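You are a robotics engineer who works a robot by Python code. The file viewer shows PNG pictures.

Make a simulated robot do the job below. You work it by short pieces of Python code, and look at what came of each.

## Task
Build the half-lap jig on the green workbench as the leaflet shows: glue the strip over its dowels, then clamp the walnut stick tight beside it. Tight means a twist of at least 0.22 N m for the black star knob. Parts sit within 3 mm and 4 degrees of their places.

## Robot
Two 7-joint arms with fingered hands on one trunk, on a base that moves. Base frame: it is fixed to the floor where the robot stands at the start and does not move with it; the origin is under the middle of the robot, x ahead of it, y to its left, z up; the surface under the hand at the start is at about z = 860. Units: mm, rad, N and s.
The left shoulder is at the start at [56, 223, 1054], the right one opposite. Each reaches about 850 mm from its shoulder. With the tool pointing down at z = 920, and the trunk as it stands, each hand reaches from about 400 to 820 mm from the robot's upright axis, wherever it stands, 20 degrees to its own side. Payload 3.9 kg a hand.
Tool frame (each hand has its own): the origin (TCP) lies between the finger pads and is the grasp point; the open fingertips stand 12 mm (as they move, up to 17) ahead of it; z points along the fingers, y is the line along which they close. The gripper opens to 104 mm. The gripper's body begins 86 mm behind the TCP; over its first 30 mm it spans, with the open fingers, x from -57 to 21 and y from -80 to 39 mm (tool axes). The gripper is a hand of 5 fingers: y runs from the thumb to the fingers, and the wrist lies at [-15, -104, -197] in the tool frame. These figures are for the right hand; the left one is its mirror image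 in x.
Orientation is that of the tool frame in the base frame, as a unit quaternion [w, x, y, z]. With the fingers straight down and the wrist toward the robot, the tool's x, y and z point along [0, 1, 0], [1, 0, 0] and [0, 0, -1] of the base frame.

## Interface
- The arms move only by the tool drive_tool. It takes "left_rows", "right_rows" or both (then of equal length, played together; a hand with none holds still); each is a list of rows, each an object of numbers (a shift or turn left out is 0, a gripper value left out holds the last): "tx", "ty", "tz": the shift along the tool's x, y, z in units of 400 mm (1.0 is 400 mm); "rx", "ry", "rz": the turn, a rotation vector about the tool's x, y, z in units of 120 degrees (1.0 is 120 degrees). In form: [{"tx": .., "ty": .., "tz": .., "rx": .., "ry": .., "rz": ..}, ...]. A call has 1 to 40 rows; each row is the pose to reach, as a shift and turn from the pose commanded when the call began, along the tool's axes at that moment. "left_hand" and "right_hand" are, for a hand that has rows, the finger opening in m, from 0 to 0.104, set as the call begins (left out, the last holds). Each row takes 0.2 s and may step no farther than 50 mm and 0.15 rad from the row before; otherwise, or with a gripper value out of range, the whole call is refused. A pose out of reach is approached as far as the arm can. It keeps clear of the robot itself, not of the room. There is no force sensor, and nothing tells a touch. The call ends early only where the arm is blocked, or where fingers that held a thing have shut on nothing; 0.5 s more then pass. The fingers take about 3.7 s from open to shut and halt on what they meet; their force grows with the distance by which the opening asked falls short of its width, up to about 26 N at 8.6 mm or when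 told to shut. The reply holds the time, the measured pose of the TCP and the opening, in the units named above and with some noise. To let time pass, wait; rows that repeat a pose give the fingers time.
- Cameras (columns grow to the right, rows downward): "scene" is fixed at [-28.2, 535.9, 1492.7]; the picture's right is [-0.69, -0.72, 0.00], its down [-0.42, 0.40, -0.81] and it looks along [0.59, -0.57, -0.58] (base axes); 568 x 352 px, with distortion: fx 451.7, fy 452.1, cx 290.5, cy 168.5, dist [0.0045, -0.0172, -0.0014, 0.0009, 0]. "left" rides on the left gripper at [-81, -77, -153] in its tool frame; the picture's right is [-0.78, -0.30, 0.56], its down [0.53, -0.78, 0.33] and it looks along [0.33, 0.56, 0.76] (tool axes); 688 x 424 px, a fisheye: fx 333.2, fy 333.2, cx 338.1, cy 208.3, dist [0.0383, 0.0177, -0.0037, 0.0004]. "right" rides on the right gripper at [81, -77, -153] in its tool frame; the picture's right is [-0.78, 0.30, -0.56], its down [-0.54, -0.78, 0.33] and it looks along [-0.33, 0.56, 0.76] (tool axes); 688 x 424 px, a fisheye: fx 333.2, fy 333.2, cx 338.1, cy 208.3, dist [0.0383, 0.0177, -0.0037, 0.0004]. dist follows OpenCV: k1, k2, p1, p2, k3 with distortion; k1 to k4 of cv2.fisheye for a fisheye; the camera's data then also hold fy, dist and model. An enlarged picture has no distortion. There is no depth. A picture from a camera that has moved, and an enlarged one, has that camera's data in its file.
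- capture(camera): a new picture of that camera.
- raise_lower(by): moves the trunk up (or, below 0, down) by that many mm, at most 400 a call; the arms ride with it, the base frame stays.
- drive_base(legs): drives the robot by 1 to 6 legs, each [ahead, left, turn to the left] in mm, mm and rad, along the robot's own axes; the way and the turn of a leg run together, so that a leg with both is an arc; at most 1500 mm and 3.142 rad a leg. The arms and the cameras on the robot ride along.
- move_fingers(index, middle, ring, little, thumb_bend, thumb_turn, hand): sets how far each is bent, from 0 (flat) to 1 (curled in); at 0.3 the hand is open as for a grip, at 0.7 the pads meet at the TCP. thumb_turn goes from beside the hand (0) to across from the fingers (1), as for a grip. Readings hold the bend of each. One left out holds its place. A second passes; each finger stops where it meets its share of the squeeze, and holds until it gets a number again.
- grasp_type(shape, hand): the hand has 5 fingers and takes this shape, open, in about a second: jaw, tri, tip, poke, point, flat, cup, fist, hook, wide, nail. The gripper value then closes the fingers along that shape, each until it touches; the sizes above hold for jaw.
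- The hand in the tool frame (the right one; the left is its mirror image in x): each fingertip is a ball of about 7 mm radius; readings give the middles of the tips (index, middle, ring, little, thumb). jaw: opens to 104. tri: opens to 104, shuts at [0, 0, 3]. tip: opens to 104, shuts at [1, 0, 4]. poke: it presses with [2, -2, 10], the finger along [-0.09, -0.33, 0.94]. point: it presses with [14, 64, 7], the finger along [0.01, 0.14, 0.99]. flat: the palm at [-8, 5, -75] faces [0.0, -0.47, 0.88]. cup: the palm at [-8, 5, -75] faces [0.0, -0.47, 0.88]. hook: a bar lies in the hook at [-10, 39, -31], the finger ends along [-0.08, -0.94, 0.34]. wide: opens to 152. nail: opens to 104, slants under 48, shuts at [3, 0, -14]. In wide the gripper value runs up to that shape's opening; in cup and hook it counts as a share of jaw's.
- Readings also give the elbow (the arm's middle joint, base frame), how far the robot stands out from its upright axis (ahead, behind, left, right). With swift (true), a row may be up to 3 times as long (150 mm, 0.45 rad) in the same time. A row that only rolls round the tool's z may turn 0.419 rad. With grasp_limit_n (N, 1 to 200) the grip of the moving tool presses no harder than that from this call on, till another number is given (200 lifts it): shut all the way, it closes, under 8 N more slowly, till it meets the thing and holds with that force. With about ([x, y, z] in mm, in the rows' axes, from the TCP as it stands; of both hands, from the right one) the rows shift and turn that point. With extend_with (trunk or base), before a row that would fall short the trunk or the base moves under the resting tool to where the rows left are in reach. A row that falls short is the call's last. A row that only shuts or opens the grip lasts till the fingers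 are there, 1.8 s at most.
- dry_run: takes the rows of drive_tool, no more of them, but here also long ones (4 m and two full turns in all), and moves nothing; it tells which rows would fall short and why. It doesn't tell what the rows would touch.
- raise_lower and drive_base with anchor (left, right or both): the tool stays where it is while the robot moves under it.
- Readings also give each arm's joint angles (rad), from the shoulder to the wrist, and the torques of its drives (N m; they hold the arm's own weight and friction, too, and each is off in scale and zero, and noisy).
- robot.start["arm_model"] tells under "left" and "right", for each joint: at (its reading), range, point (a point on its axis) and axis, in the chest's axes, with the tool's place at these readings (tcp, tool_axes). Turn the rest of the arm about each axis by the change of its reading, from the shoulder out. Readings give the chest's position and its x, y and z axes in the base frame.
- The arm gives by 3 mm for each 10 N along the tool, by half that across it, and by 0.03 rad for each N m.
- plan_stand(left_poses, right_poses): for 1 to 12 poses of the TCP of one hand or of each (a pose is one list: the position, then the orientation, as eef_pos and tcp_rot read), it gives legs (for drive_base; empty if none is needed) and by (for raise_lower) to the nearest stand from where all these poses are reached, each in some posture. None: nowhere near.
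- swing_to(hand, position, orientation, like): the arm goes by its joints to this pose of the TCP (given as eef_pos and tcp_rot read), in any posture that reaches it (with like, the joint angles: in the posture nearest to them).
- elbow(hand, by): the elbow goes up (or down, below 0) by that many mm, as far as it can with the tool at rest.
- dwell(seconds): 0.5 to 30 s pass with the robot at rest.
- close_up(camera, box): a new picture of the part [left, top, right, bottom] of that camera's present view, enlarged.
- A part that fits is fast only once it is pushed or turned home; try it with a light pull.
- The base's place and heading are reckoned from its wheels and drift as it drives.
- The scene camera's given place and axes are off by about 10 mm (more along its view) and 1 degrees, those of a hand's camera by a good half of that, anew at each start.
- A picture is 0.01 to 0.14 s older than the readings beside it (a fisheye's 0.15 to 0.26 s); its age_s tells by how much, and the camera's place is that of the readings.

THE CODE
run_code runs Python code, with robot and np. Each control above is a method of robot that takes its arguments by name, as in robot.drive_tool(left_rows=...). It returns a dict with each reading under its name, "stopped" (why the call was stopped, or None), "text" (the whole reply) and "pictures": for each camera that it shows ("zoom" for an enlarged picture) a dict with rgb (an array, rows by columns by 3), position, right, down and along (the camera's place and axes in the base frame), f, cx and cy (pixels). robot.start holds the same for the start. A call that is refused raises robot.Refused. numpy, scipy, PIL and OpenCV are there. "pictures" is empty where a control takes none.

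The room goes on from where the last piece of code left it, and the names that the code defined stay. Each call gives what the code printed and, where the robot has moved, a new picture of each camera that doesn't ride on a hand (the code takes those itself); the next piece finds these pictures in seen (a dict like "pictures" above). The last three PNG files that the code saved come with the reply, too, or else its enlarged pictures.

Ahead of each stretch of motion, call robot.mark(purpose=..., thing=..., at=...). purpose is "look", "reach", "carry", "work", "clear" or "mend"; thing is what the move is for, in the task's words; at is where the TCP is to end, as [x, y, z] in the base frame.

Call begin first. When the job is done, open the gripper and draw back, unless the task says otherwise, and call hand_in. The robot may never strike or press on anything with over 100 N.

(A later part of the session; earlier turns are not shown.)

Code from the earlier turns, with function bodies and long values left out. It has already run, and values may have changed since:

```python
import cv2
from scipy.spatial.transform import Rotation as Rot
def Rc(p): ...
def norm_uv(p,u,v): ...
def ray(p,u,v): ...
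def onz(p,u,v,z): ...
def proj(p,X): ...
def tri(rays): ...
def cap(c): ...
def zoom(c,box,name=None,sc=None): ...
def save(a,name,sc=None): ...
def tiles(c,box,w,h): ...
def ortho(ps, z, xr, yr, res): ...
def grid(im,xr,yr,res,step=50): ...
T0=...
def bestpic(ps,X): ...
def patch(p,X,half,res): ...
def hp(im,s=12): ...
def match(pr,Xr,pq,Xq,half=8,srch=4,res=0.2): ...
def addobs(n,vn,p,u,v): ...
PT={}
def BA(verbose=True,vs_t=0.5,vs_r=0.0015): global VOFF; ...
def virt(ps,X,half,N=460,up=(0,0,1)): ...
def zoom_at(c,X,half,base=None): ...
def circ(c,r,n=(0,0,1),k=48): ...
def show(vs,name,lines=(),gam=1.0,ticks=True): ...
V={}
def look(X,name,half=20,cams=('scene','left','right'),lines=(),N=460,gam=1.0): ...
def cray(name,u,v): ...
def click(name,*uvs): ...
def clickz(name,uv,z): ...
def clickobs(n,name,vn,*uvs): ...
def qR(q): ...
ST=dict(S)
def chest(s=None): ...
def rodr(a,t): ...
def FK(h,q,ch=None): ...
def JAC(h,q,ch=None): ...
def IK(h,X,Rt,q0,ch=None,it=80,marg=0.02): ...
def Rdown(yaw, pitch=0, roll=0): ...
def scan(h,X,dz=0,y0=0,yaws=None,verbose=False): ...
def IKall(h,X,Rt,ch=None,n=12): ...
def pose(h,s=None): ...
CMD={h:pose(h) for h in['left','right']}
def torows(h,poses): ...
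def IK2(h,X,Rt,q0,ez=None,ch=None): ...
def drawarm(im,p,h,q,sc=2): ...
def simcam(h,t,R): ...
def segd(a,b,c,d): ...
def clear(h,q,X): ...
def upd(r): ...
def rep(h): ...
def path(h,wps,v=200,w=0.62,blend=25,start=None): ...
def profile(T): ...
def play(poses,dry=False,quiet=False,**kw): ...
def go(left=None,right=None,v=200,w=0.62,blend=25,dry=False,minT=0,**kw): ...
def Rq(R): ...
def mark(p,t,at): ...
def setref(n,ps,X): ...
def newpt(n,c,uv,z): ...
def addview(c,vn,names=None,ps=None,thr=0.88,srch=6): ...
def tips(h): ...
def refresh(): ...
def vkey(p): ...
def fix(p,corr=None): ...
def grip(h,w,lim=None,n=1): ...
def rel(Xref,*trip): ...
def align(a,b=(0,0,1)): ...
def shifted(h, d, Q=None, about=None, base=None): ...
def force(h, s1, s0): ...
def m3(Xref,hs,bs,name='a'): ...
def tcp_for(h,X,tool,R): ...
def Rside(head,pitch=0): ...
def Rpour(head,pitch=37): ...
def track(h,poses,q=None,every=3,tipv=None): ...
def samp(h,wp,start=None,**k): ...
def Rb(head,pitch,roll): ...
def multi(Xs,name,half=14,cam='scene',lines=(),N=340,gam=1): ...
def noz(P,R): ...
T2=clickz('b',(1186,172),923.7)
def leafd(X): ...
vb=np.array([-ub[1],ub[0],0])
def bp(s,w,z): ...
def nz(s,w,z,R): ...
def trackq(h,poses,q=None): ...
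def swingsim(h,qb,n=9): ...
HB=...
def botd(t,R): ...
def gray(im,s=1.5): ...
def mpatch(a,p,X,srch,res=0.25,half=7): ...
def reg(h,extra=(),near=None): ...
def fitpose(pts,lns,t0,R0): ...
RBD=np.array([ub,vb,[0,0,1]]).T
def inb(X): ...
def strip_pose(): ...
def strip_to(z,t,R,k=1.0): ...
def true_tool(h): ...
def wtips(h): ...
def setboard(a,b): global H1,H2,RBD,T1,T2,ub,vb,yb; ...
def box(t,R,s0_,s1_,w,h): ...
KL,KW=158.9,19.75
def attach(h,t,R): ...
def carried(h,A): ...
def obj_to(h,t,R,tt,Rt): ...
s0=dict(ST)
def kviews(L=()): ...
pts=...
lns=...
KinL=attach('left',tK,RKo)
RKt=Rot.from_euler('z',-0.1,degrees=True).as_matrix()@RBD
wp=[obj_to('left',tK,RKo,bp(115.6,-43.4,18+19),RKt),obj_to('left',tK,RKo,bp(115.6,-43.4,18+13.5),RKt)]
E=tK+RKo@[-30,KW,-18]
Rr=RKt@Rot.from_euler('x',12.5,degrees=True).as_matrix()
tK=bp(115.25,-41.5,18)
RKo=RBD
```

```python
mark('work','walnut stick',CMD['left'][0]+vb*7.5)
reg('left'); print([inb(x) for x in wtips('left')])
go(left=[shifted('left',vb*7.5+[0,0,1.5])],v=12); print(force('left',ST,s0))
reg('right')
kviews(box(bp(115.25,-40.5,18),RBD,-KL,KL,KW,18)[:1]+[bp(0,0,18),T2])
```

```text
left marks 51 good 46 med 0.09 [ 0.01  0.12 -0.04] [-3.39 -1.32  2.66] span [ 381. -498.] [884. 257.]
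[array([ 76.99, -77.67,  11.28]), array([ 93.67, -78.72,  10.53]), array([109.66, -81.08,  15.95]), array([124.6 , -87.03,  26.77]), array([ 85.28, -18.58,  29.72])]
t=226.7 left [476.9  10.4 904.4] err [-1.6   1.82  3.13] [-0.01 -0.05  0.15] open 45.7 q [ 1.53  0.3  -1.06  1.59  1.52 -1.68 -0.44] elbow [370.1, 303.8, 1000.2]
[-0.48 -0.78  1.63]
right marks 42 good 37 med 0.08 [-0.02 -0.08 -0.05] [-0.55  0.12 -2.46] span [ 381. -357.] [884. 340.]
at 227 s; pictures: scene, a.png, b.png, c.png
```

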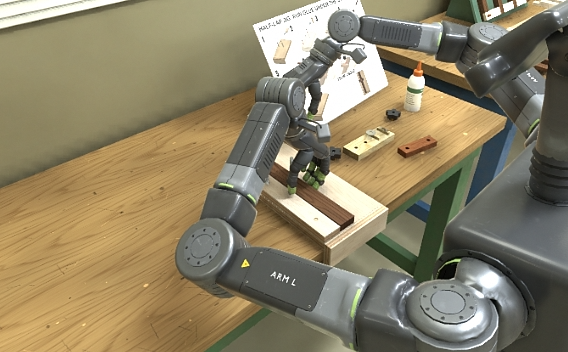

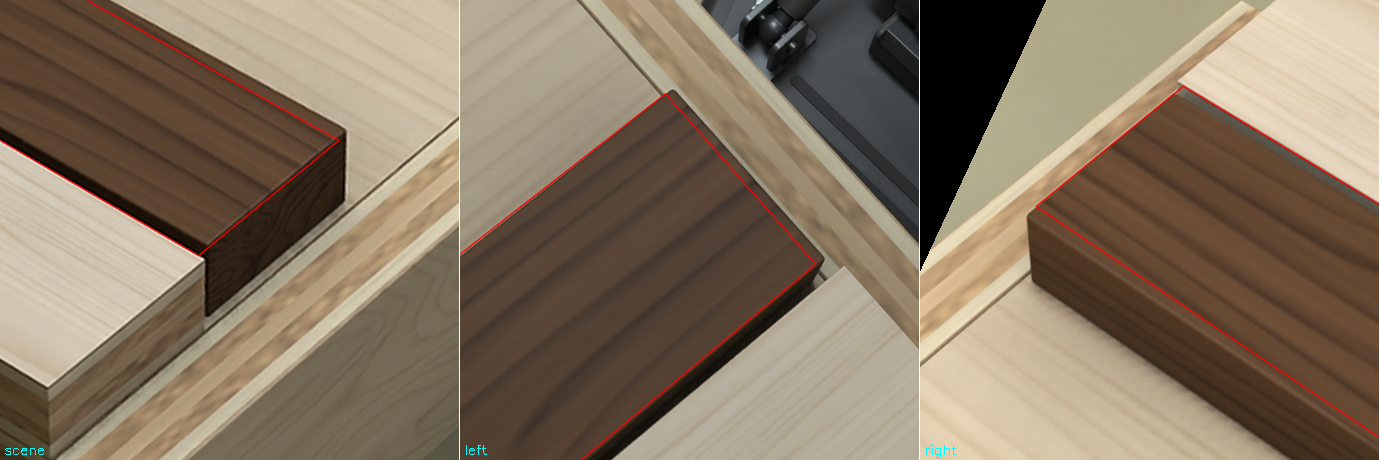

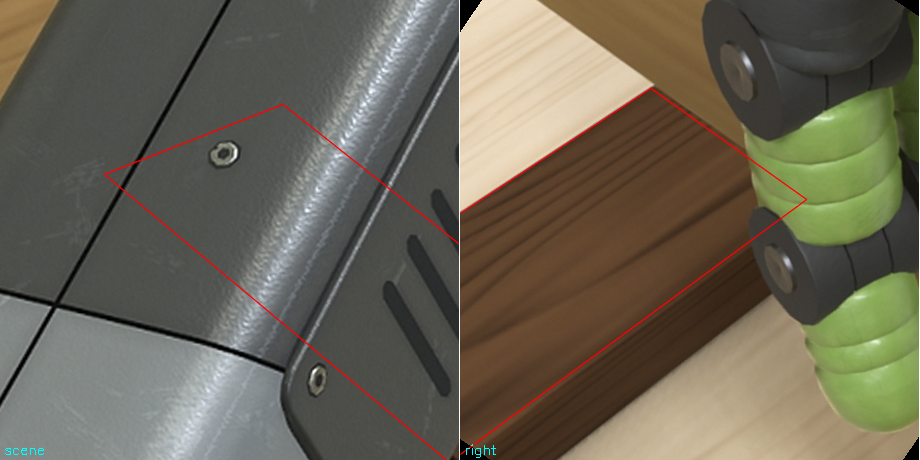

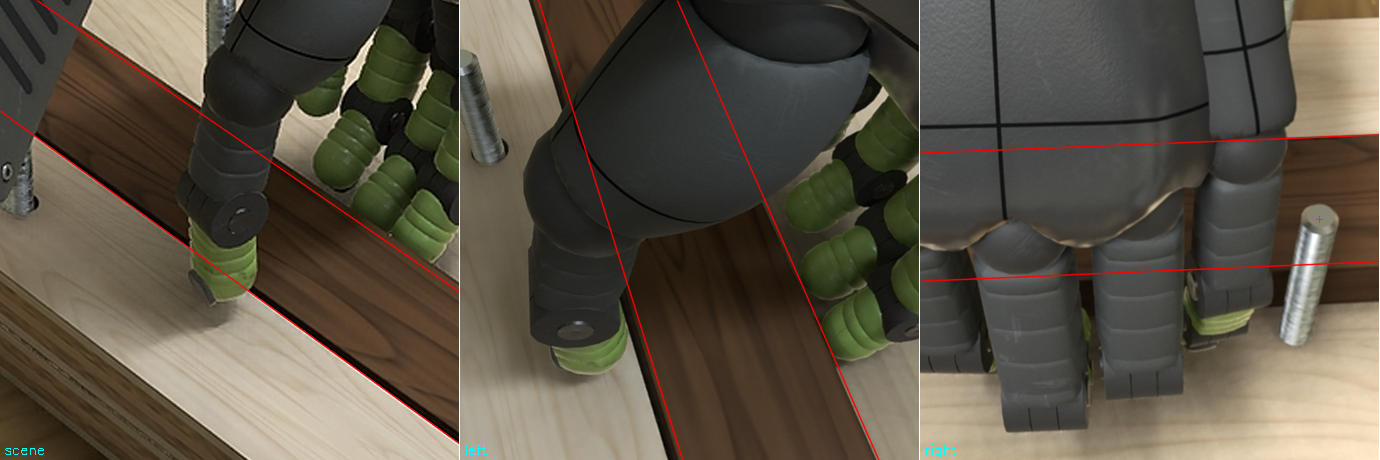

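```python
go(left=[shifted('left',vb*5+[0,0,-1])],v=10); print(force('left',ST,s0))
reg('right')
kviews(box(bp(115.25,-40.5,18),RBD,-KL,KL,KW,18)[:1]+[bp(0,0,18),T2])
```

```text
t=228.0 left [476.3  13.6 903.2] err [-2.51  0.03  2.93] [-0.01 -0.05  0.15] open 46.8 q [ 1.53  0.31 -1.06  1.59  1.52 -1.68 -0.44] elbow [367.6, 307.1, 995.7]
[-0.42 -1.17  1.92]
right marks 43 good 36 med 0.09 [-0.03 -0.07 -0.05] [-0.5   0.1  -2.45] span [ 381. -357.] [884. 340.]
at 228 s; pictures: scene, a.png, b.png, c.png
```

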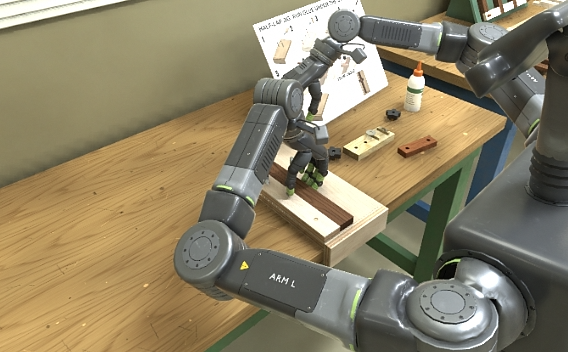

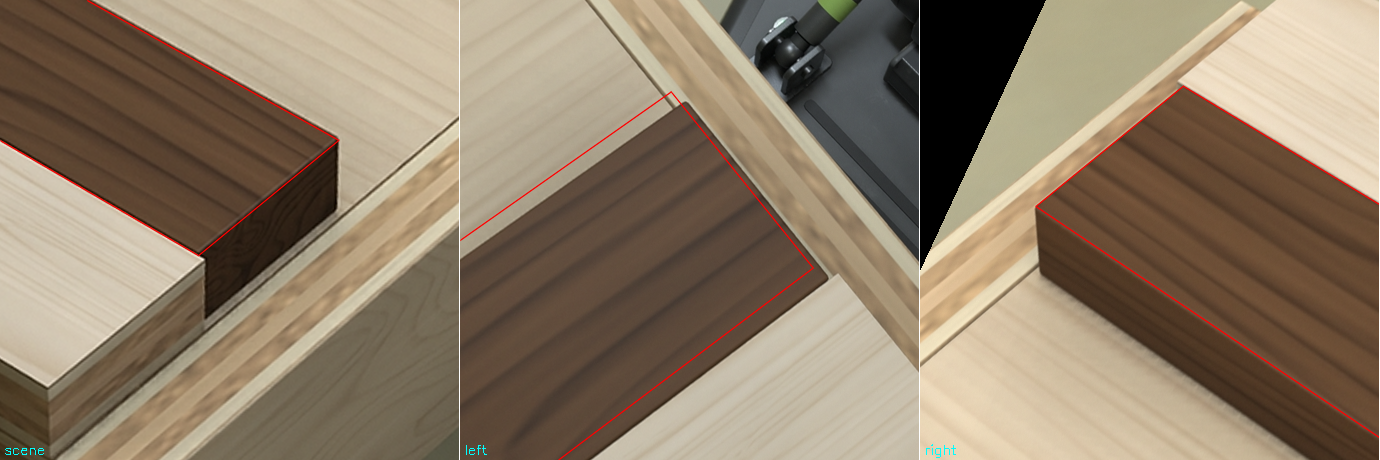

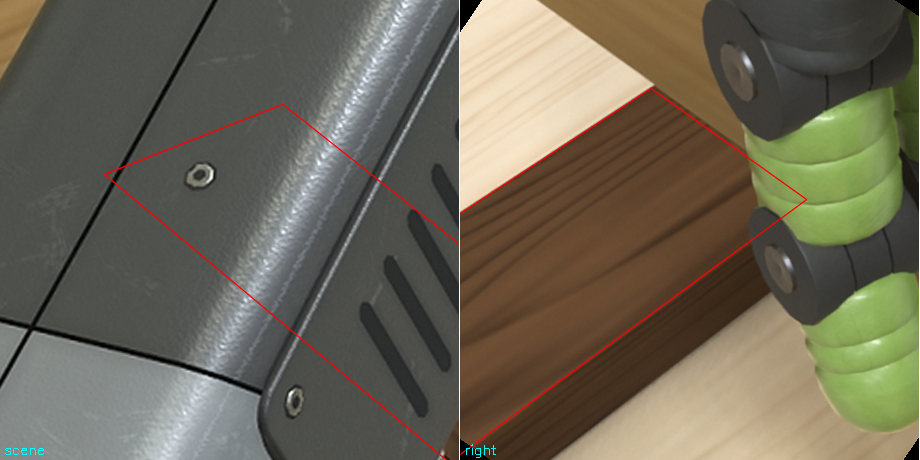

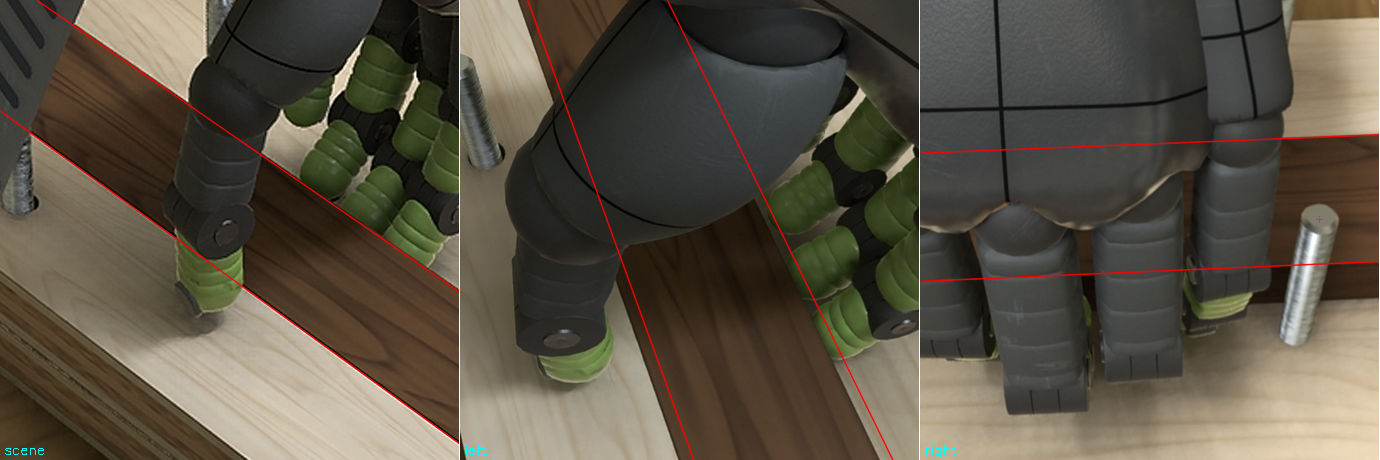

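```python
import inspect
rep('left'); rep('right')
```

```text
t=228.0 left [476.3  13.6 903.2] err [-2.51  0.03  2.93] [-0.01 -0.05  0.15] open 46.8 q [ 1.53  0.31 -1.06  1.59  1.52 -1.68 -0.44] elbow [367.6, 307.1, 995.7]
t=228.0 right [ 597.7 -104.4  965.9] err [-2.3 -4.4  0.9] [ 0.58  0.01 -0.62] open 31.0 q [-1.15  2.55  1.5   1.29  2.08 -1.13 -0.55] elbow [330.1, -387.2, 1121.9]
at 228 s; pictures: none, as the robot has not moved
```

```python
for c in ('scene','left','right'):
    p=cap(c); save(p['rgb'],c,2 if c=='scene' else 1.5)
print(ST.keys())
print(robot.start['arm_model']['right']['range'], robot.start['arm_model']['left']['range'])
```

```text
dict_keys(['stopped', 'text', 'time_s', 'left_eef_pos', 'left_tcp_rot', 'left_opening', 'left_shape', 'left_bend', 'left_fingertips', 'left_joint angles', 'left_joint torques', 'left_elbow', 'right_eef_pos', 'right_tcp_rot', 'right_opening', 'right_shape', 'right_bend', 'right_fingertips', 'right_joint angles', 'right_joint torques', 'right_elbow', 'trunk travel left (down, up)', 'robot x, y, heading', 'stands out', 'chest position', 'chest axes', 'pictures', 'arm_model', "left joints allow a turn about the tool's z of", "right joints allow a turn about the tool's z of", 'right hand out of reach, approached as far as the arm can'])
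[[-1.15192, 2.96706], [-0.40143, 2.56563], [-2.56563, 2.56563], [0.03491, 2.51327], [-2.86234, 2.86234], [-2.00713, 2.00713], [-3.00197, 3.00197]] [[-1.15192, 2.96706], [-0.40143, 2.56563], [-2.56563, 2.56563], [0.03491, 2.51327], [-2.86234, 2.86234], [-2.00713, 2.00713], [-3.00197, 3.00197]]
at 228 s; pictures: scene.png, left.png, right.png
```

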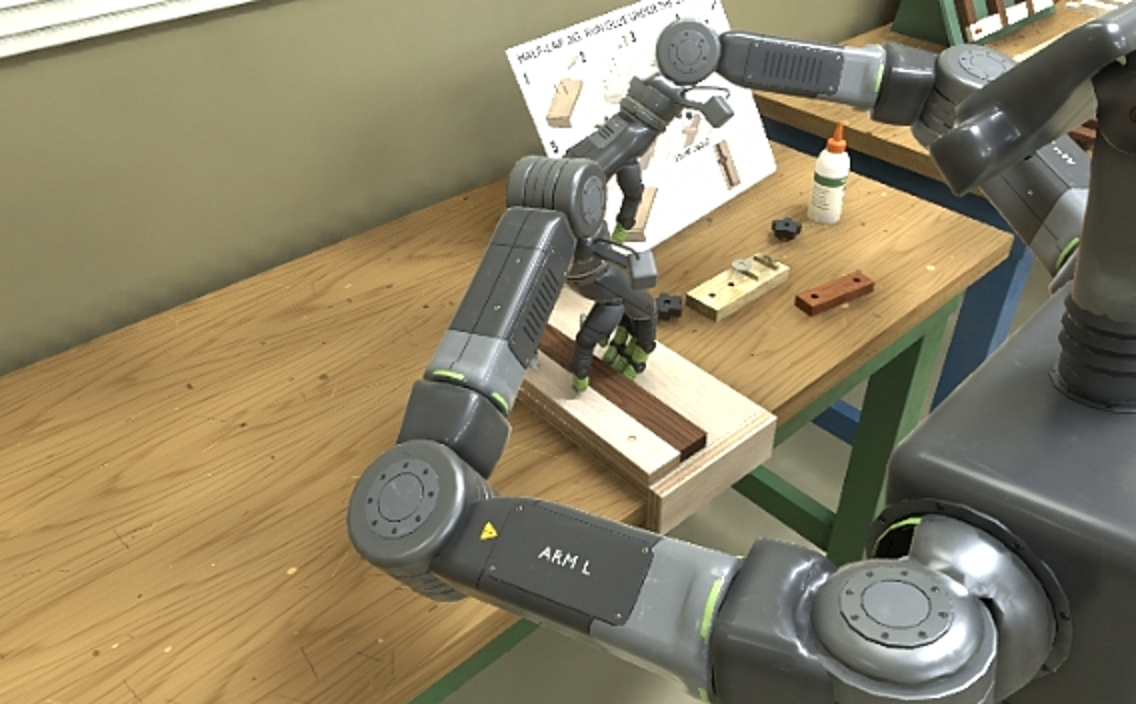

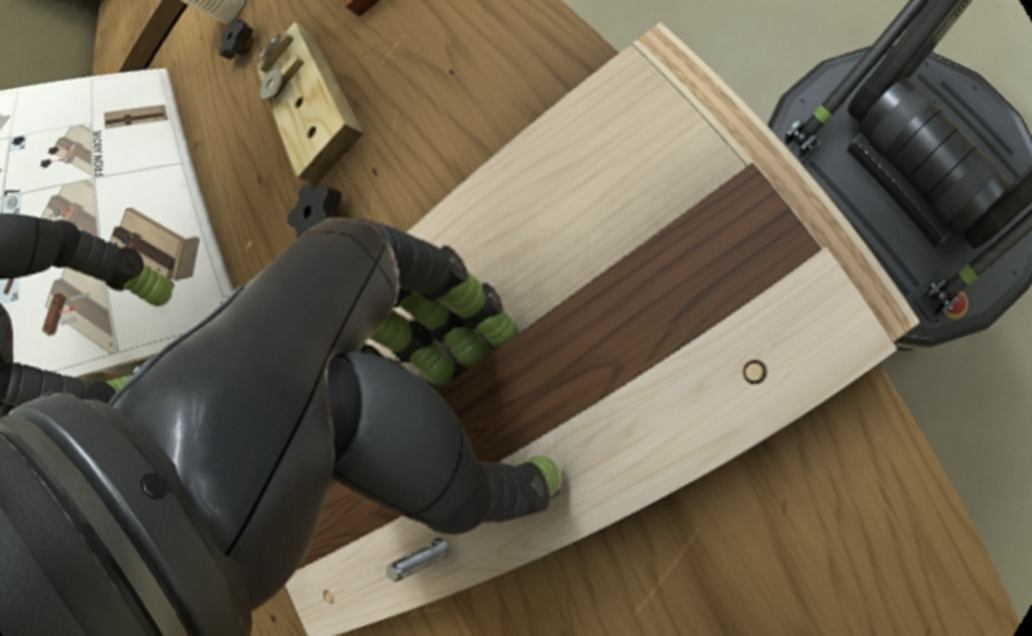

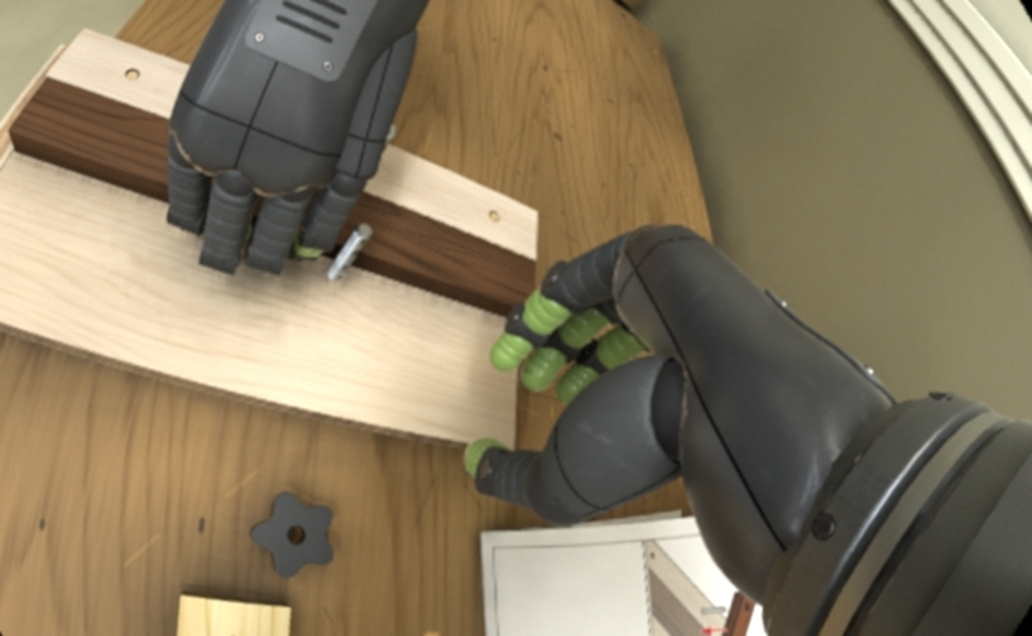

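```python
print(type(T0), T0.keys() if isinstance(T0,dict) else len(T0))
A_=np.array([658,-160,855.]);B_=np.array([675,-578,855.]);C_=np.array([801,-146,1120.])
def leafimg(ps,W=1400):
    Hh=int(W*np.linalg.norm(C_-A_)/np.linalg.norm(B_-A_))
    u,v=np.meshgrid(np.linspace(-.02,1.02,W),np.linspace(1.02,-.02,Hh))
    Wd=A_+u.ravel()[:,None]*(B_-A_)+v.ravel()[:,None]*(C_-A_)
    out=np.zeros((Hh,W,3),np.uint8);best=np.zeros((Hh,W))
    for p in ps:
        p=fix(p); uv=proj(p,Wd).astype(np.float32); uu=uv[:,0].reshape(Hh,W);vv=uv[:,1].reshape(Hh,W); H,Ww=p['rgb'].shape[:2]
        m=np.minimum(np.minimum(uu,Ww-1-uu),np.minimum(vv,H-1-vv)); m[(((Wd-p['position'])@p['along'])<1).reshape(Hh,W)]=-1; ok=m>best
        if ok.any(): out[ok]=cv2.remap(p['rgb'],uu,vv,cv2.INTER_CUBIC)[ok]; best[ok]=m[ok]
    return out
for c in T0: save(leafimg(T0[c]),'leaf_'+c)
```

```text
<class 'dict'> dict_keys(['scene', 'left', 'right'])
at 228 s; pictures: leaf_scene.png, leaf_left.png, leaf_right.png
```

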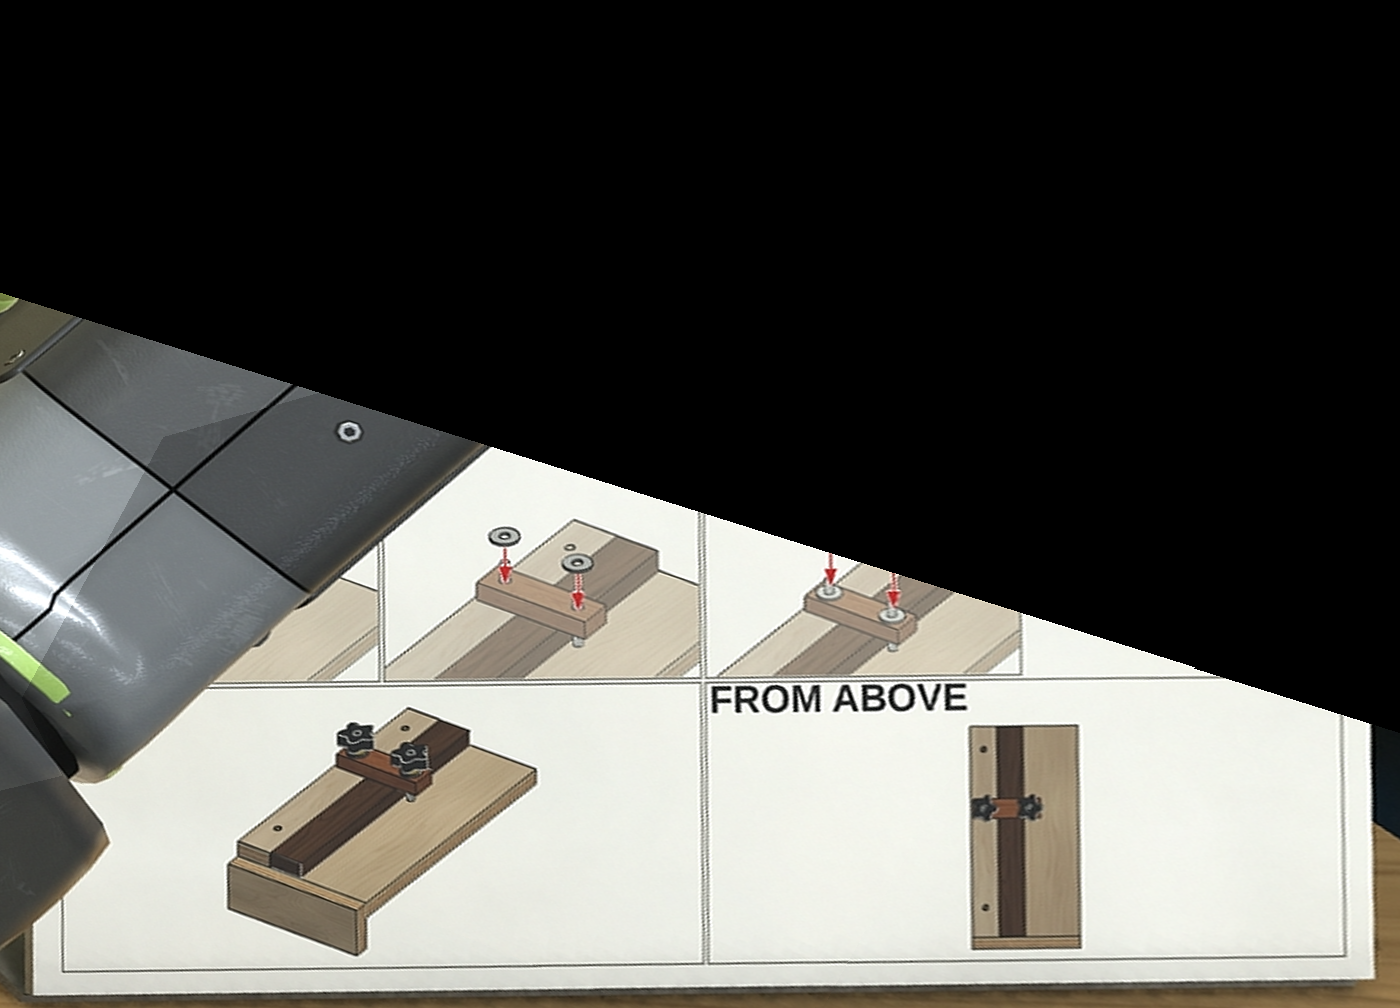

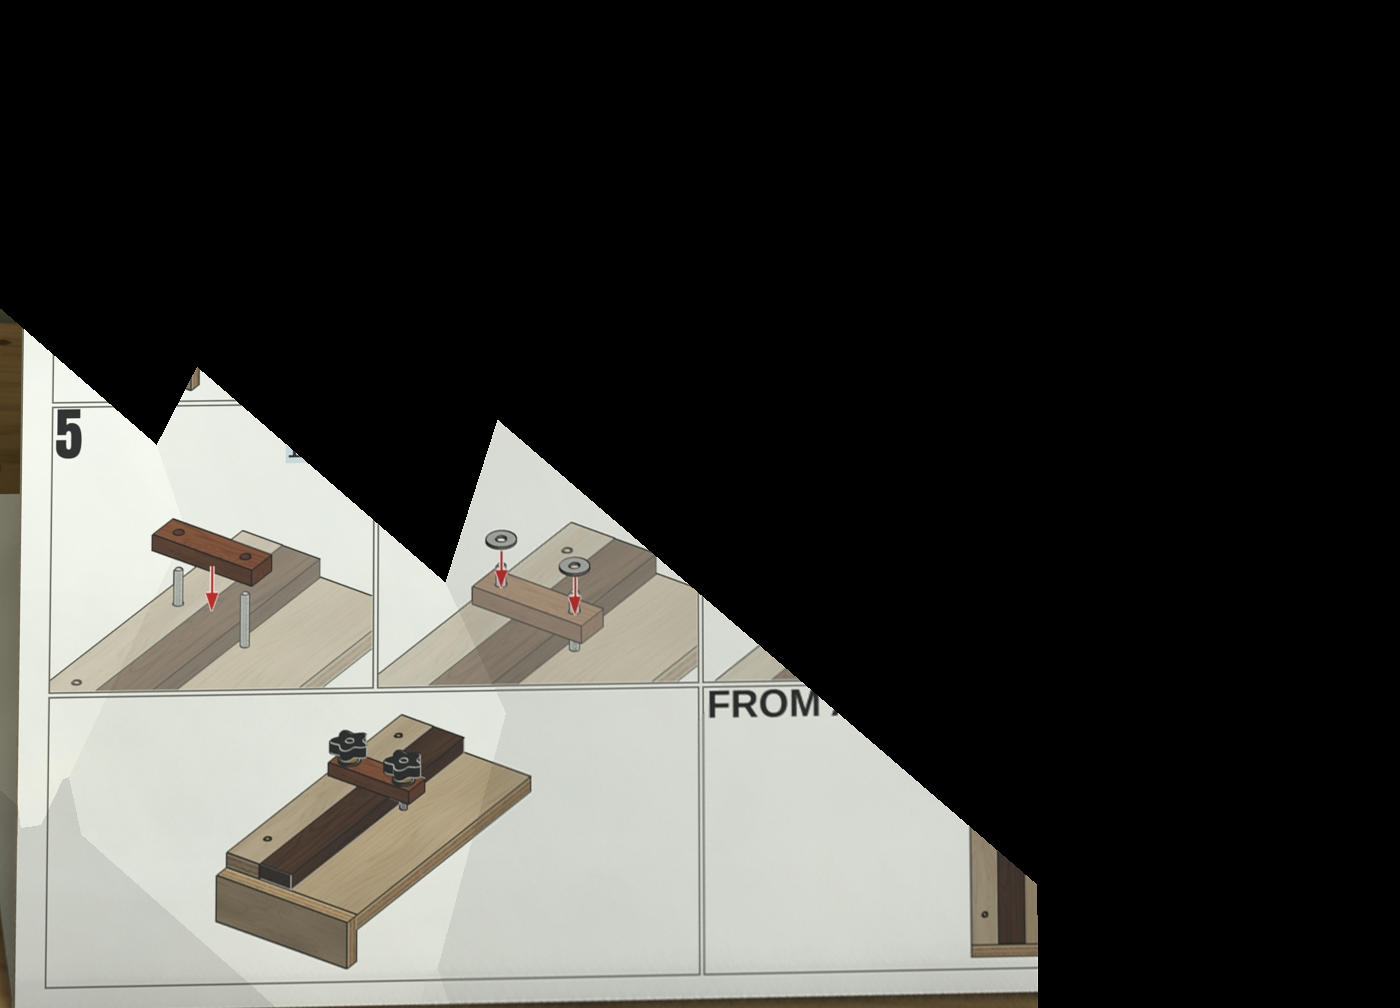

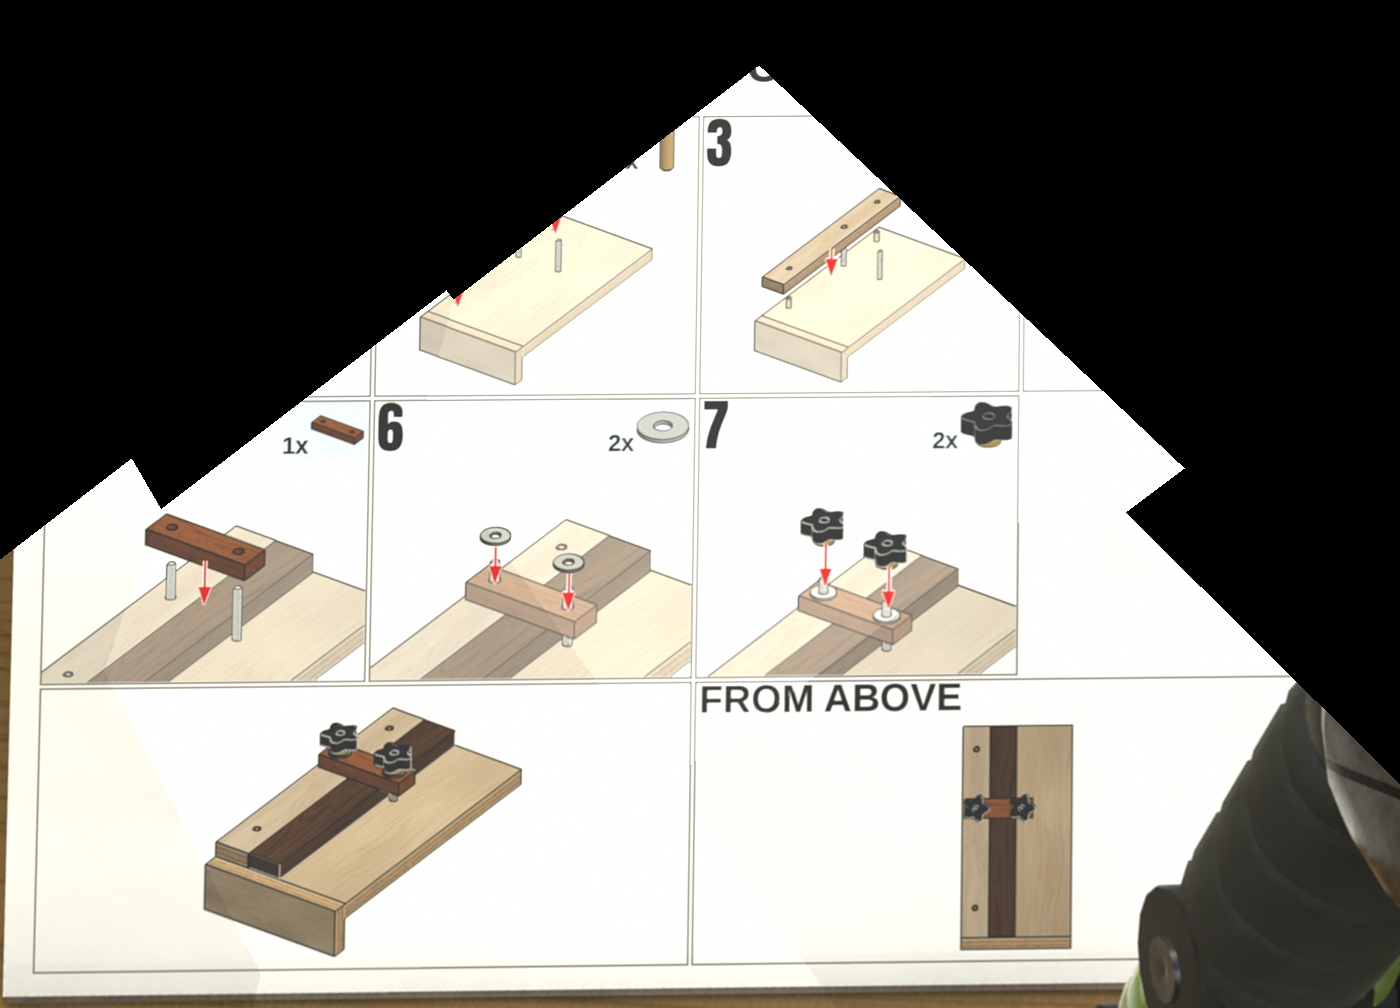

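```python
h='right'; q=np.array(ST['right_joint angles']); x,R,pts,axs=FK(h,q); print(pts.round()); print(axs.round(2))
RC=(PT['r1']+PT['r2'])/2; d=PT['r1']-PT['r2']; yawR=np.degrees(np.arctan2(d[1],d[0]))-90; print(RC,yawR)
for z in (870,930,990):
  for q0 in ([1.5,0.7,-1.2,1.7,1.3,-1.4,0.3],list(q)):
    for ez in (950,1000,1050,1100,1150,1200):
        qq,e,pp=IK2(h,[RC[0],RC[1],z],Rdown(yawR),q0,ez); print(z,qq.round(2),round(e,1),pp[3].round(),pp[5].round())
```

```text
[[  58. -152. 1054.]
 [  58. -221. 1054.]
 [ 138. -276. 1074.]
 [ 333. -386. 1123.]
 [ 419. -339. 1139.]
 [ 573. -206. 1165.]
 [ 585. -175. 1122.]]
[[ 0.   -1.    0.  ]
 [-0.25  0.    0.97]
 [ 0.81 -0.55  0.21]
 [-0.21  0.06  0.98]
 [ 0.75  0.65  0.13]
 [ 0.65 -0.69 -0.32]
 [ 0.21  0.57 -0.79]]
[ 417.62 -336.68  869.61] -13.462560906472092
870 [ 0.53  1.24 -0.16  2.37  0.94 -1.61  0.98] 0.0 [ 116. -530.  958.] [ 313. -327. 1067.]
870 [ 0.68  1.38 -0.38  2.37  0.98 -1.48  1.08] 0.0 [ 109. -542. 1003.] [ 313. -327. 1067.]
870 [ 1.55  1.49 -1.32  2.37  1.02 -1.35  1.16] 0.0 [ 104. -546. 1050.] [ 313. -327. 1067.]
870 [ 2.11  1.49 -1.9   2.37  1.03 -1.3   1.19] 0.0 [ 103. -546. 1065.] [ 313. -327. 1067.]
870 [ 2.27  1.48 -2.07  2.37  1.03 -1.29  1.2 ] 0.0 [ 103. -546. 1069.] [ 313. -327. 1067.]
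870 [ 2.37  1.48 -2.17  2.37  1.03 -1.28  1.2 ] 0.0 [ 103. -546. 1072.] [ 313. -327. 1067.]
870 [-0.82  1.66  1.01  2.37  1.03 -1.28  1.2 ] 0.0 [ 103. -546. 1071.] [ 313. -327. 1067.]
870 [-0.75  1.67  0.95  2.37  1.03 -1.28  1.21] 0.0 [ 103. -546. 1073.] [ 313. -327. 1067.]
870 [-0.64  1.68  0.82  2.37  1.04 -1.26  1.21] 0.0 [ 103. -546. 1078.] [ 313. -327. 1067.]
870 [-0.31  1.73  0.46  2.37  1.05 -1.2   1.26] 0.0 [ 103. -543. 1101.] [ 313. -327. 1067.]
870 [-0.1   1.89  0.18  2.37  1.06 -1.05  1.35] 0.0 [ 105. -532. 1150.] [ 313. -327. 1067.]
870 [-0.05  2.05  0.05  2.37  1.05 -0.89  1.46] 0.0 [ 111. -511. 1199.] [ 313. -327. 1067.]
930 [ 0.83  1.23 -0.23  2.33  1.09 -1.77  0.97] 0.0 [ 144. -528.  976.] [ 313. -327. 1127.]
930 [ 0.98  1.35 -0.44  2.33  1.14 -1.65  1.02] 0.0 [ 129. -539. 1011.] [ 313. -327. 1127.]
930 [ 1.58  1.45 -1.11  2.33  1.2  -1.51  1.08] 0.0 [ 115. -545. 1054.] [ 313. -327. 1127.]
930 [ 2.26  1.46 -1.82  2.34  1.22 -1.43  1.11] 0.0 [ 108. -545. 1077.] [ 313. -327. 1127.]
930 [ 2.43  1.46 -2.    2.34  1.23 -1.41  1.12] 0.0 [ 106. -545. 1083.] [ 313. -327. 1127.]
930 [ 2.53  1.45 -2.11  2.34  1.23 -1.4   1.13] 0.0 [ 105. -544. 1087.] [ 313. -327. 1127.]
930 [-0.83  1.68  1.26  2.34  1.22 -1.42  1.12] 0.0 [ 108. -545. 1079.] [ 313. -327. 1127.]
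930 [-0.76  1.68  1.19  2.34  1.22 -1.42  1.12] 0.0 [ 107. -545. 1081.] [ 313. -327. 1127.]
930 [-0.65  1.69  1.07  2.34  1.23 -1.4   1.12] 0.0 [ 106. -544. 1085.] [ 313. -327. 1127.]
930 [-0.32  1.72  0.72  2.33  1.24 -1.35  1.14] 0.0 [ 101. -543. 1103.] [ 313. -327. 1127.]
930 [ 0.02  1.86  0.3   2.33  1.28 -1.19  1.2 ] 0.0 [  92. -533. 1150.] [ 313. -327. 1127.]
930 [ 0.12  2.03  0.12  2.33  1.32 -1.01  1.25] 0.0 [  85. -514. 1199.] [ 313. -327. 1127.]
990 [ 1.21  1.23 -0.41  2.26  1.23 -1.88  0.97] 0.0 [ 170. -527. 1010.] [ 313. -327. 1187.]
990 [ 1.35  1.31 -0.61  2.26  1.28 -1.79  1.  ] 0.0 [ 154. -534. 1033.] [ 313. -327. 1187.]
990 [ 1.75  1.39 -1.06  2.26  1.33 -1.67  1.03] 0.0 [ 135. -540. 1065.] [ 313. -327. 1187.]
990 [ 1.81  1.39 -1.13  2.26  1.34 -1.65  1.03] 0.0 [ 133. -540. 1068.] [ 313. -327. 1187.]
990 [ 2.51  1.4  -1.88  2.26  1.39 -1.53  1.06] 0.0 [ 116. -541. 1101.] [ 313. -327. 1187.]
990 [ 2.62  1.39 -2.    2.26  1.4  -1.51  1.06] 0.0 [ 113. -540. 1107.] [ 313. -327. 1187.]
990 [-0.87  1.73  1.52  2.26  1.37 -1.57  1.05] 0.0 [ 122. -541. 1090.] [ 313. -327. 1187.]
990 [-0.81  1.73  1.45  2.26  1.37 -1.56  1.05] 0.0 [ 120. -541. 1093.] [ 313. -327. 1187.]
990 [-0.71  1.74  1.34  2.26  1.38 -1.54  1.06] 0.0 [ 118. -541. 1098.] [ 313. -327. 1187.]
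990 [-0.41  1.76  1.01  2.26  1.4  -1.48  1.07] 0.0 [ 110. -540. 1114.] [ 313. -327. 1187.]
990 [-0.01  1.85  0.55  2.26  1.46 -1.34  1.09] 0.0 [  93. -533. 1151.] [ 313. -327. 1187.]
990 [ 0.18  2.01  0.27  2.26  1.52 -1.16  1.1 ] 0.0 [  75. -515. 1199.] [ 313. -327. 1187.]
at 228 s; pictures: none, as the robot has not moved
```

```python
print(HB.shape)
def swingsim2(h,qa,qb,n=11):
    xa=FK(h,qa)[0]; xb=FK(h,qb)[0]
    for s in np.linspace(0,1,n):
        x_,R_,pts,_=FK(h,qa+(qb-qa)*s); P_=HB@R_.T+x_
        u=(xb-xa)/np.linalg.norm(xb-xa); dv=x_-xa; dv-=np.clip(dv@u,0,np.linalg.norm(xb-xa))*u
        print('   ',x_.round(),R_[:,2],'elb',pts[3].round(),'dev',round(np.linalg.norm(dv)),'minz',round(P_[:,2].min()),'bot',round(botd(x_,R_)),'leaf',round(min(leafd(p) for p in P_)))
for z,ez in ((940,930),(940,1000),(990,950)):
    qq,e,pp=IK2(h,[RC[0],RC[1],z],Rdown(yawR),[1.5,0.7,-1.2,1.7,1.3,-1.4,0.3],ez); print(z,qq.round(2)); swingsim2(h,q,qq)
```

```text
(9, 3)
940 [ 0.86  1.19 -0.21  2.33  1.1  -1.83  0.94]
    [ 596. -102.  969.] [ 0.    0.01 -1.  ] elb [ 333. -386. 1123.] dev 0 minz 965 bot 340 leaf 103
    [ 586. -198.  996.] [ 0.01 -0.18 -0.98] elb [ 292. -424. 1163.] dev 61 minz 983 bot 257 leaf 75
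    [ 560. -289. 1020.] [-0.03 -0.3  -0.95] elb [ 243. -458. 1186.] dev 108 minz 1001 bot 179 leaf 106
    [ 522. -367. 1033.] [-0.1  -0.35 -0.93] elb [ 192. -487. 1192.] dev 135 minz 1012 bot 137 leaf 147
    [ 479. -426. 1031.] [-0.16 -0.34 -0.93] elb [ 145. -512. 1179.] dev 141 minz 1011 bot 71 leaf 189
    [ 439. -462. 1015.] [-0.21 -0.29 -0.93] elb [ 107. -531. 1152.] dev 148 minz 996 bot 46 leaf 222
    [ 410. -474.  990.] [-0.23 -0.22 -0.95] elb [  83. -543. 1114.] dev 146 minz 972 bot 61 leaf 235
    [ 396. -464.  963.] [-0.22 -0.14 -0.97] elb [  76. -549. 1070.] dev 131 minz 947 bot 79 leaf 236
    [ 396. -434.  942.] [-0.17 -0.08 -0.98] elb [  87. -547. 1028.] dev 100 minz 929 bot 84 leaf 228
    [ 405. -390.  934.] [-0.1  -0.03 -0.99] elb [ 114. -539.  992.] dev 56 minz 924 bot 93 leaf 215
    [ 418. -337.  940.] [ 0. -0. -1.] elb [ 154. -524.  969.] dev 0 minz 936 bot 124 leaf 206
940 [ 1.04  1.34 -0.46  2.33  1.17 -1.67  1.02]
    [ 596. -102.  969.] [ 0.    0.01 -1.  ] elb [ 333. -386. 1123.] dev 0 minz 965 bot 340 leaf 103
    [ 588. -193.  997.] [ 0.01 -0.18 -0.98] elb [ 293. -420. 1168.] dev 60 minz 984 bot 262 leaf 74
    [ 564. -282. 1023.] [-0.02 -0.31 -0.95] elb [ 245. -451. 1196.] dev 109 minz 1004 bot 186 leaf 104
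    [ 528. -360. 1038.] [-0.08 -0.36 -0.93] elb [ 193. -479. 1207.] dev 138 minz 1018 bot 143 leaf 145
    [ 486. -420. 1039.] [-0.14 -0.35 -0.93] elb [ 144. -503. 1199.] dev 146 minz 1019 bot 80 leaf 188
    [ 446. -457. 1024.] [-0.19 -0.3  -0.94] elb [ 104. -522. 1177.] dev 150 minz 1006 bot 45 leaf 219
    [ 417. -470.  999.] [-0.2  -0.22 -0.95] elb [  78. -537. 1143.] dev 146 minz 983 bot 60 leaf 234
    [ 402. -461.  972.] [-0.19 -0.14 -0.97] elb [  68. -546. 1103.] dev 129 minz 957 bot 75 leaf 234
    [ 401. -432.  949.] [-0.15 -0.07 -0.99] elb [  75. -549. 1065.] dev 98 minz 937 bot 81 leaf 226
    [ 408. -389.  938.] [-0.09 -0.03 -1.  ] elb [  98. -546. 1033.] dev 53 minz 929 bot 92 leaf 215
    [ 418. -337.  940.] [-0. -0. -1.] elb [ 134. -538. 1014.] dev 0 minz 936 bot 124 leaf 206
990 [ 1.21  1.23 -0.41  2.26  1.23 -1.88  0.97]
    [ 596. -102.  969.] [ 0.    0.01 -1.  ] elb [ 333. -386. 1123.] dev 0 minz 965 bot 340 leaf 103
    [ 586. -200. 1007.] [ 0.01 -0.18 -0.98] elb [ 289. -423. 1171.] dev 61 minz 994 bot 255 leaf 81
    [ 558. -294. 1041.] [-0.02 -0.3  -0.95] elb [ 236. -456. 1199.] dev 105 minz 1023 bot 180 leaf 119
    [ 515. -374. 1062.] [-0.09 -0.34 -0.94] elb [ 180. -485. 1206.] dev 125 minz 1042 bot 147 leaf 168
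    [ 468. -434. 1063.] [-0.15 -0.31 -0.94] elb [ 129. -510. 1193.] dev 132 minz 1045 bot 79 leaf 216
    [ 427. -468. 1048.] [-0.19 -0.23 -0.95] elb [  91. -529. 1163.] dev 144 minz 1031 bot 67 leaf 248
    [ 400. -477. 1023.] [-0.2  -0.15 -0.97] elb [  71. -542. 1123.] dev 146 minz 1007 bot 87 leaf 260
    [ 390. -464.  998.] [-0.19 -0.06 -0.98] elb [  70. -548. 1080.] dev 131 minz 983 bot 92 leaf 257
    [ 394. -432.  981.] [-0.16 -0.01 -0.99] elb [  90. -548. 1042.] dev 99 minz 968 bot 88 leaf 246
    [ 405. -388.  978.] [-0.09  0.01 -1.  ] elb [ 125. -541. 1017.] dev 54 minz 968 bot 94 leaf 234
    [ 418. -337.  990.] [ 0.  0. -1.] elb [ 170. -527. 1010.] dev 0 minz 986 bot 126 leaf 229
at 228 s; pictures: none, as the robot has not moved
```

```python
tl,Rl=CMD['left']
LW=(np.array([598,195,948.]),Rdown(-98))
wl=[(tl-4*vb+[0,0,3],Rl),(tl-4*vb+[0,0,62],Rl),(np.array([540,140,965.]),Rdown(-97,6)),LW]
wr=[(np.array([RC[0],RC[1],985.]),Rdown(yawR))]
track('left',samp('left',wl,blend=15)); track('right',samp('right',wr))
go(left=wl,right=wr,blend=15,dry=True)
```

```text
0 [479.  10. 918.] [ 1.63  0.32 -1.16  1.56  1.61 -1.61 -0.44] 0.0 elb [ 374.  310. 1027.] wr [ 496.   55. 1137.] cam [ 397.   50. 1085.] 
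3 [506.  68. 963.] [ 1.79  0.48 -1.25  1.47  1.85 -1.56 -0.63] 0.0 elb [ 358.  358. 1074.] wr [ 527.  129. 1178.] cam [ 427.  122. 1127.] 
6 [561. 160. 959.] [ 1.76  0.6  -1.24  1.21  1.97 -1.61 -1.  ] 0.0 elb [ 340.  394. 1066.] wr [ 587.  248. 1163.] cam [ 486.  236. 1116.] 
8 [598. 195. 948.] [ 1.75  0.55 -1.23  0.93  2.   -1.67 -1.23] 0.0 elb [ 348.  379. 1063.] wr [ 627.  296. 1145.] cam [ 526.  282. 1100.] 
0 [ 592. -111.  966.] [-1.04  2.53  1.32  1.35  2.18 -1.02 -0.53] 0.0 elb [ 321. -394. 1149.] wr [ 563. -212. 1163.] cam [ 486. -146. 1119.] 
3 [ 546. -170.  971.] [-0.75  2.32  1.02  1.72  2.02 -0.83 -0.04] 0.0 elb [ 252. -449. 1189.] wr [ 483. -255. 1168.] cam [ 435. -165. 1124.] 
6 [ 500. -229.  976.] [-0.48  2.15  0.81  1.98  1.74 -0.86  0.48] 0.0 elb [ 186. -486. 1199.] wr [ 412. -286. 1173.] cam [ 398. -185. 1129.] 
9 [ 455. -288.  981.] [-0.23  1.99  0.66  2.17  1.53 -1.08  0.87] 0.0 elb [ 129. -515. 1181.] wr [ 352. -310. 1178.] cam [ 375. -211. 1134.] 
12 [ 418. -337.  985.] [ 0.01  1.86  0.52  2.27  1.45 -1.32  1.1 ] 0.0 elb [  92. -533. 1152.] wr [ 313. -327. 1182.] cam [ 364. -239. 1138.] 
every row is in reach
at 228 s; pictures: scene
```

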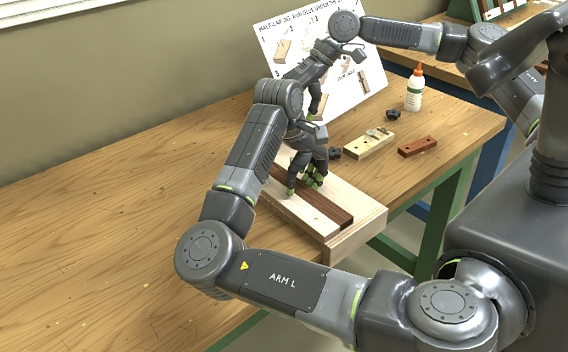

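```python
p1=(tl-4.5*vb+[0,0,3],Rl)
fl,_=path('left',wl[1:],blend=15,start=p1); fr,Tr=path('right',wr)
ss=profile(Tr); sl=profile(Tr-0.2)
print(len(ss),len(sl))
mark('reach','clamp bar',wr[-1][0])
play({'left':[p1]+[fl(s) for s in sl],'right':[fr(s) for s in ss]},right_hand=0.056,grasp_limit_n=15)
q=np.array(ST['right_joint angles'])
psR=reg('right'); psL=reg('left')
for c in ('left','right'):
    p=cap(c); save(p['rgb'],c,1.5)
```

```text
13 12
t=231.1 left [596.5 195.9 949.6] err [-1.5  0.9  1.6] [ 0.22 -0.13  0.09] open 46.3 q [ 1.61  0.48 -0.84  0.94  1.7  -1.84 -1.18] elbow [354.7, 362.7, 1025.3]
t=231.1 right [ 415.7 -337.7  983.2] err [-1.92 -1.02 -1.8 ] [ 0.73 -0.01 -0.51] open 53.9 q [-0.35  1.75  0.95  2.28  1.41 -1.48  1.09] elbow [102.8, -543.6, 1109.1]
right marks 66 good 55 med 0.09 [ 0.33 -0.1   0.32] [-0.52 -2.14  1.54] span [ 367. -494.] [858.   8.]
left marks 37 good 34 med 0.13 [ 0.09  0.1  -0.03] [-0.43  0.95  1.58] span [ 396. -250.] [884. 366.]
at 231 s; pictures: scene, left.png, right.png
```

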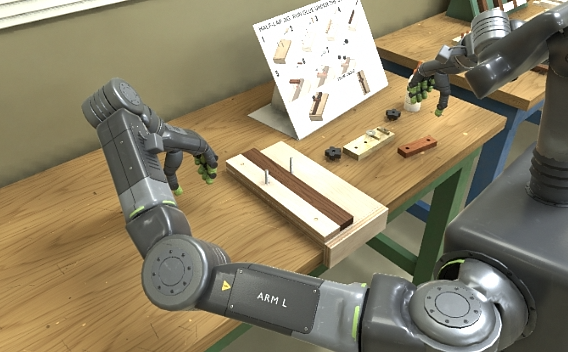

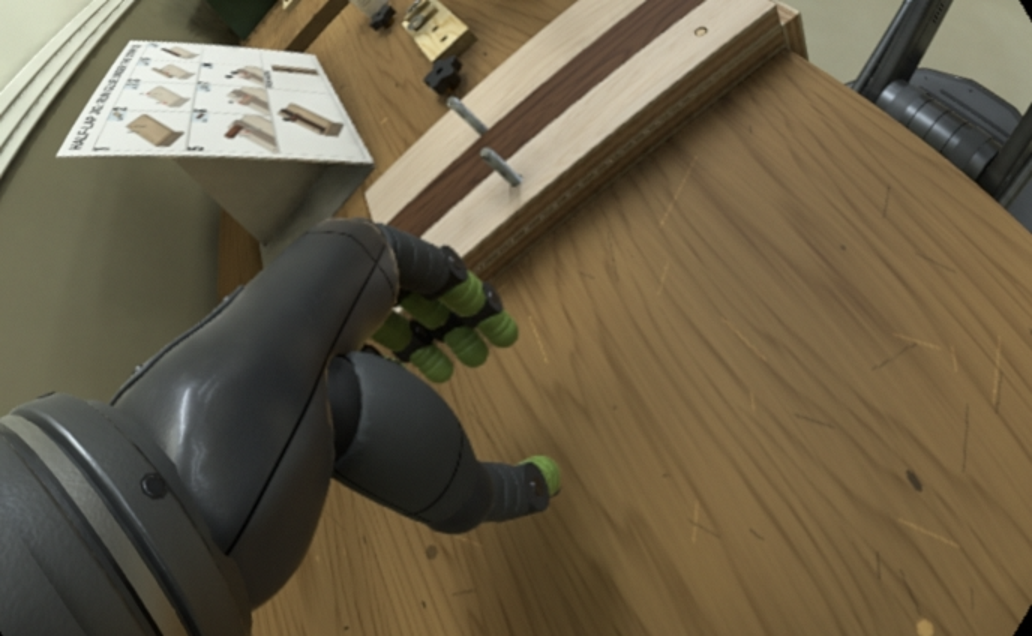

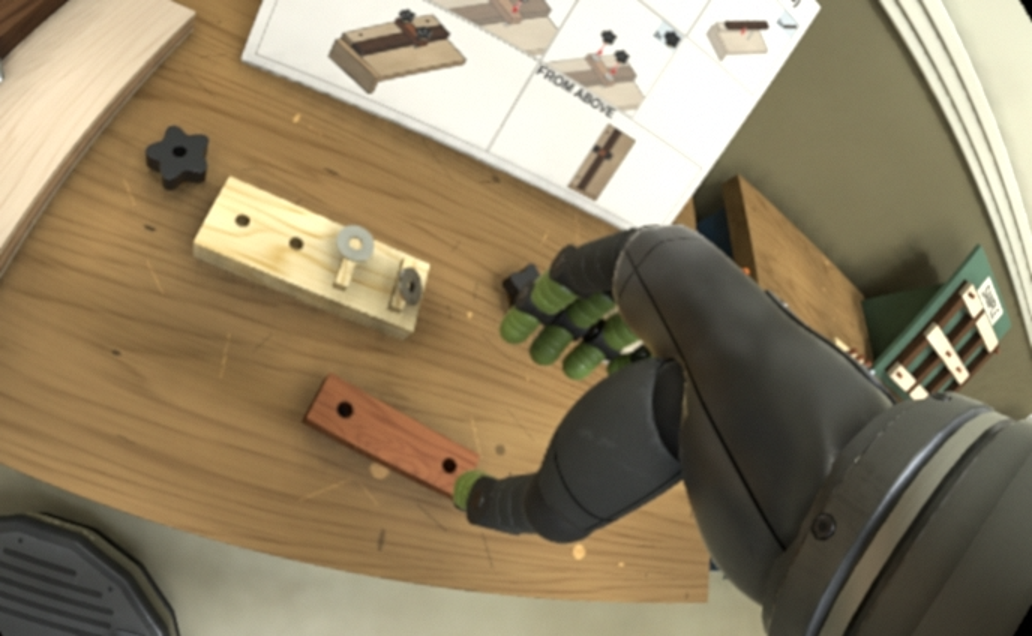

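```python
PSR1=psR
uR=d/np.linalg.norm(d); uR[2]=0; vR=np.cross([0,0,1],uR); RBAR=np.c_[uR,vR,[0,0,1]]
look(RC,'bar',62,('scene','right'),lines=box(RC,RBAR,-50,50,16,16)+[circ(PT['r1'],5),circ(PT['r2'],5)],N=700)
look([515,-302,879],'wa1',40,('scene','right'),lines=[circ(PT['w1t'],12)],N=700)
look(PT['k1']-[0,0,8],'kn1',30,('scene','left','right'),gam=0.6)
print(true_tool('right')[0]-pose('right')[0]); print(wtips('right'))
```

```text
[ 3.71 -0.66 -5.82]
[[ 454.66 -341.29  973.47]
 [ 450.47 -357.67  973.25]
 [ 446.55 -374.19  977.24]
 [ 446.1  -388.72  988.58]
 [ 384.74 -330.29  974.89]]
at 231 s; pictures: bar.png, wa1.png, kn1.png
```

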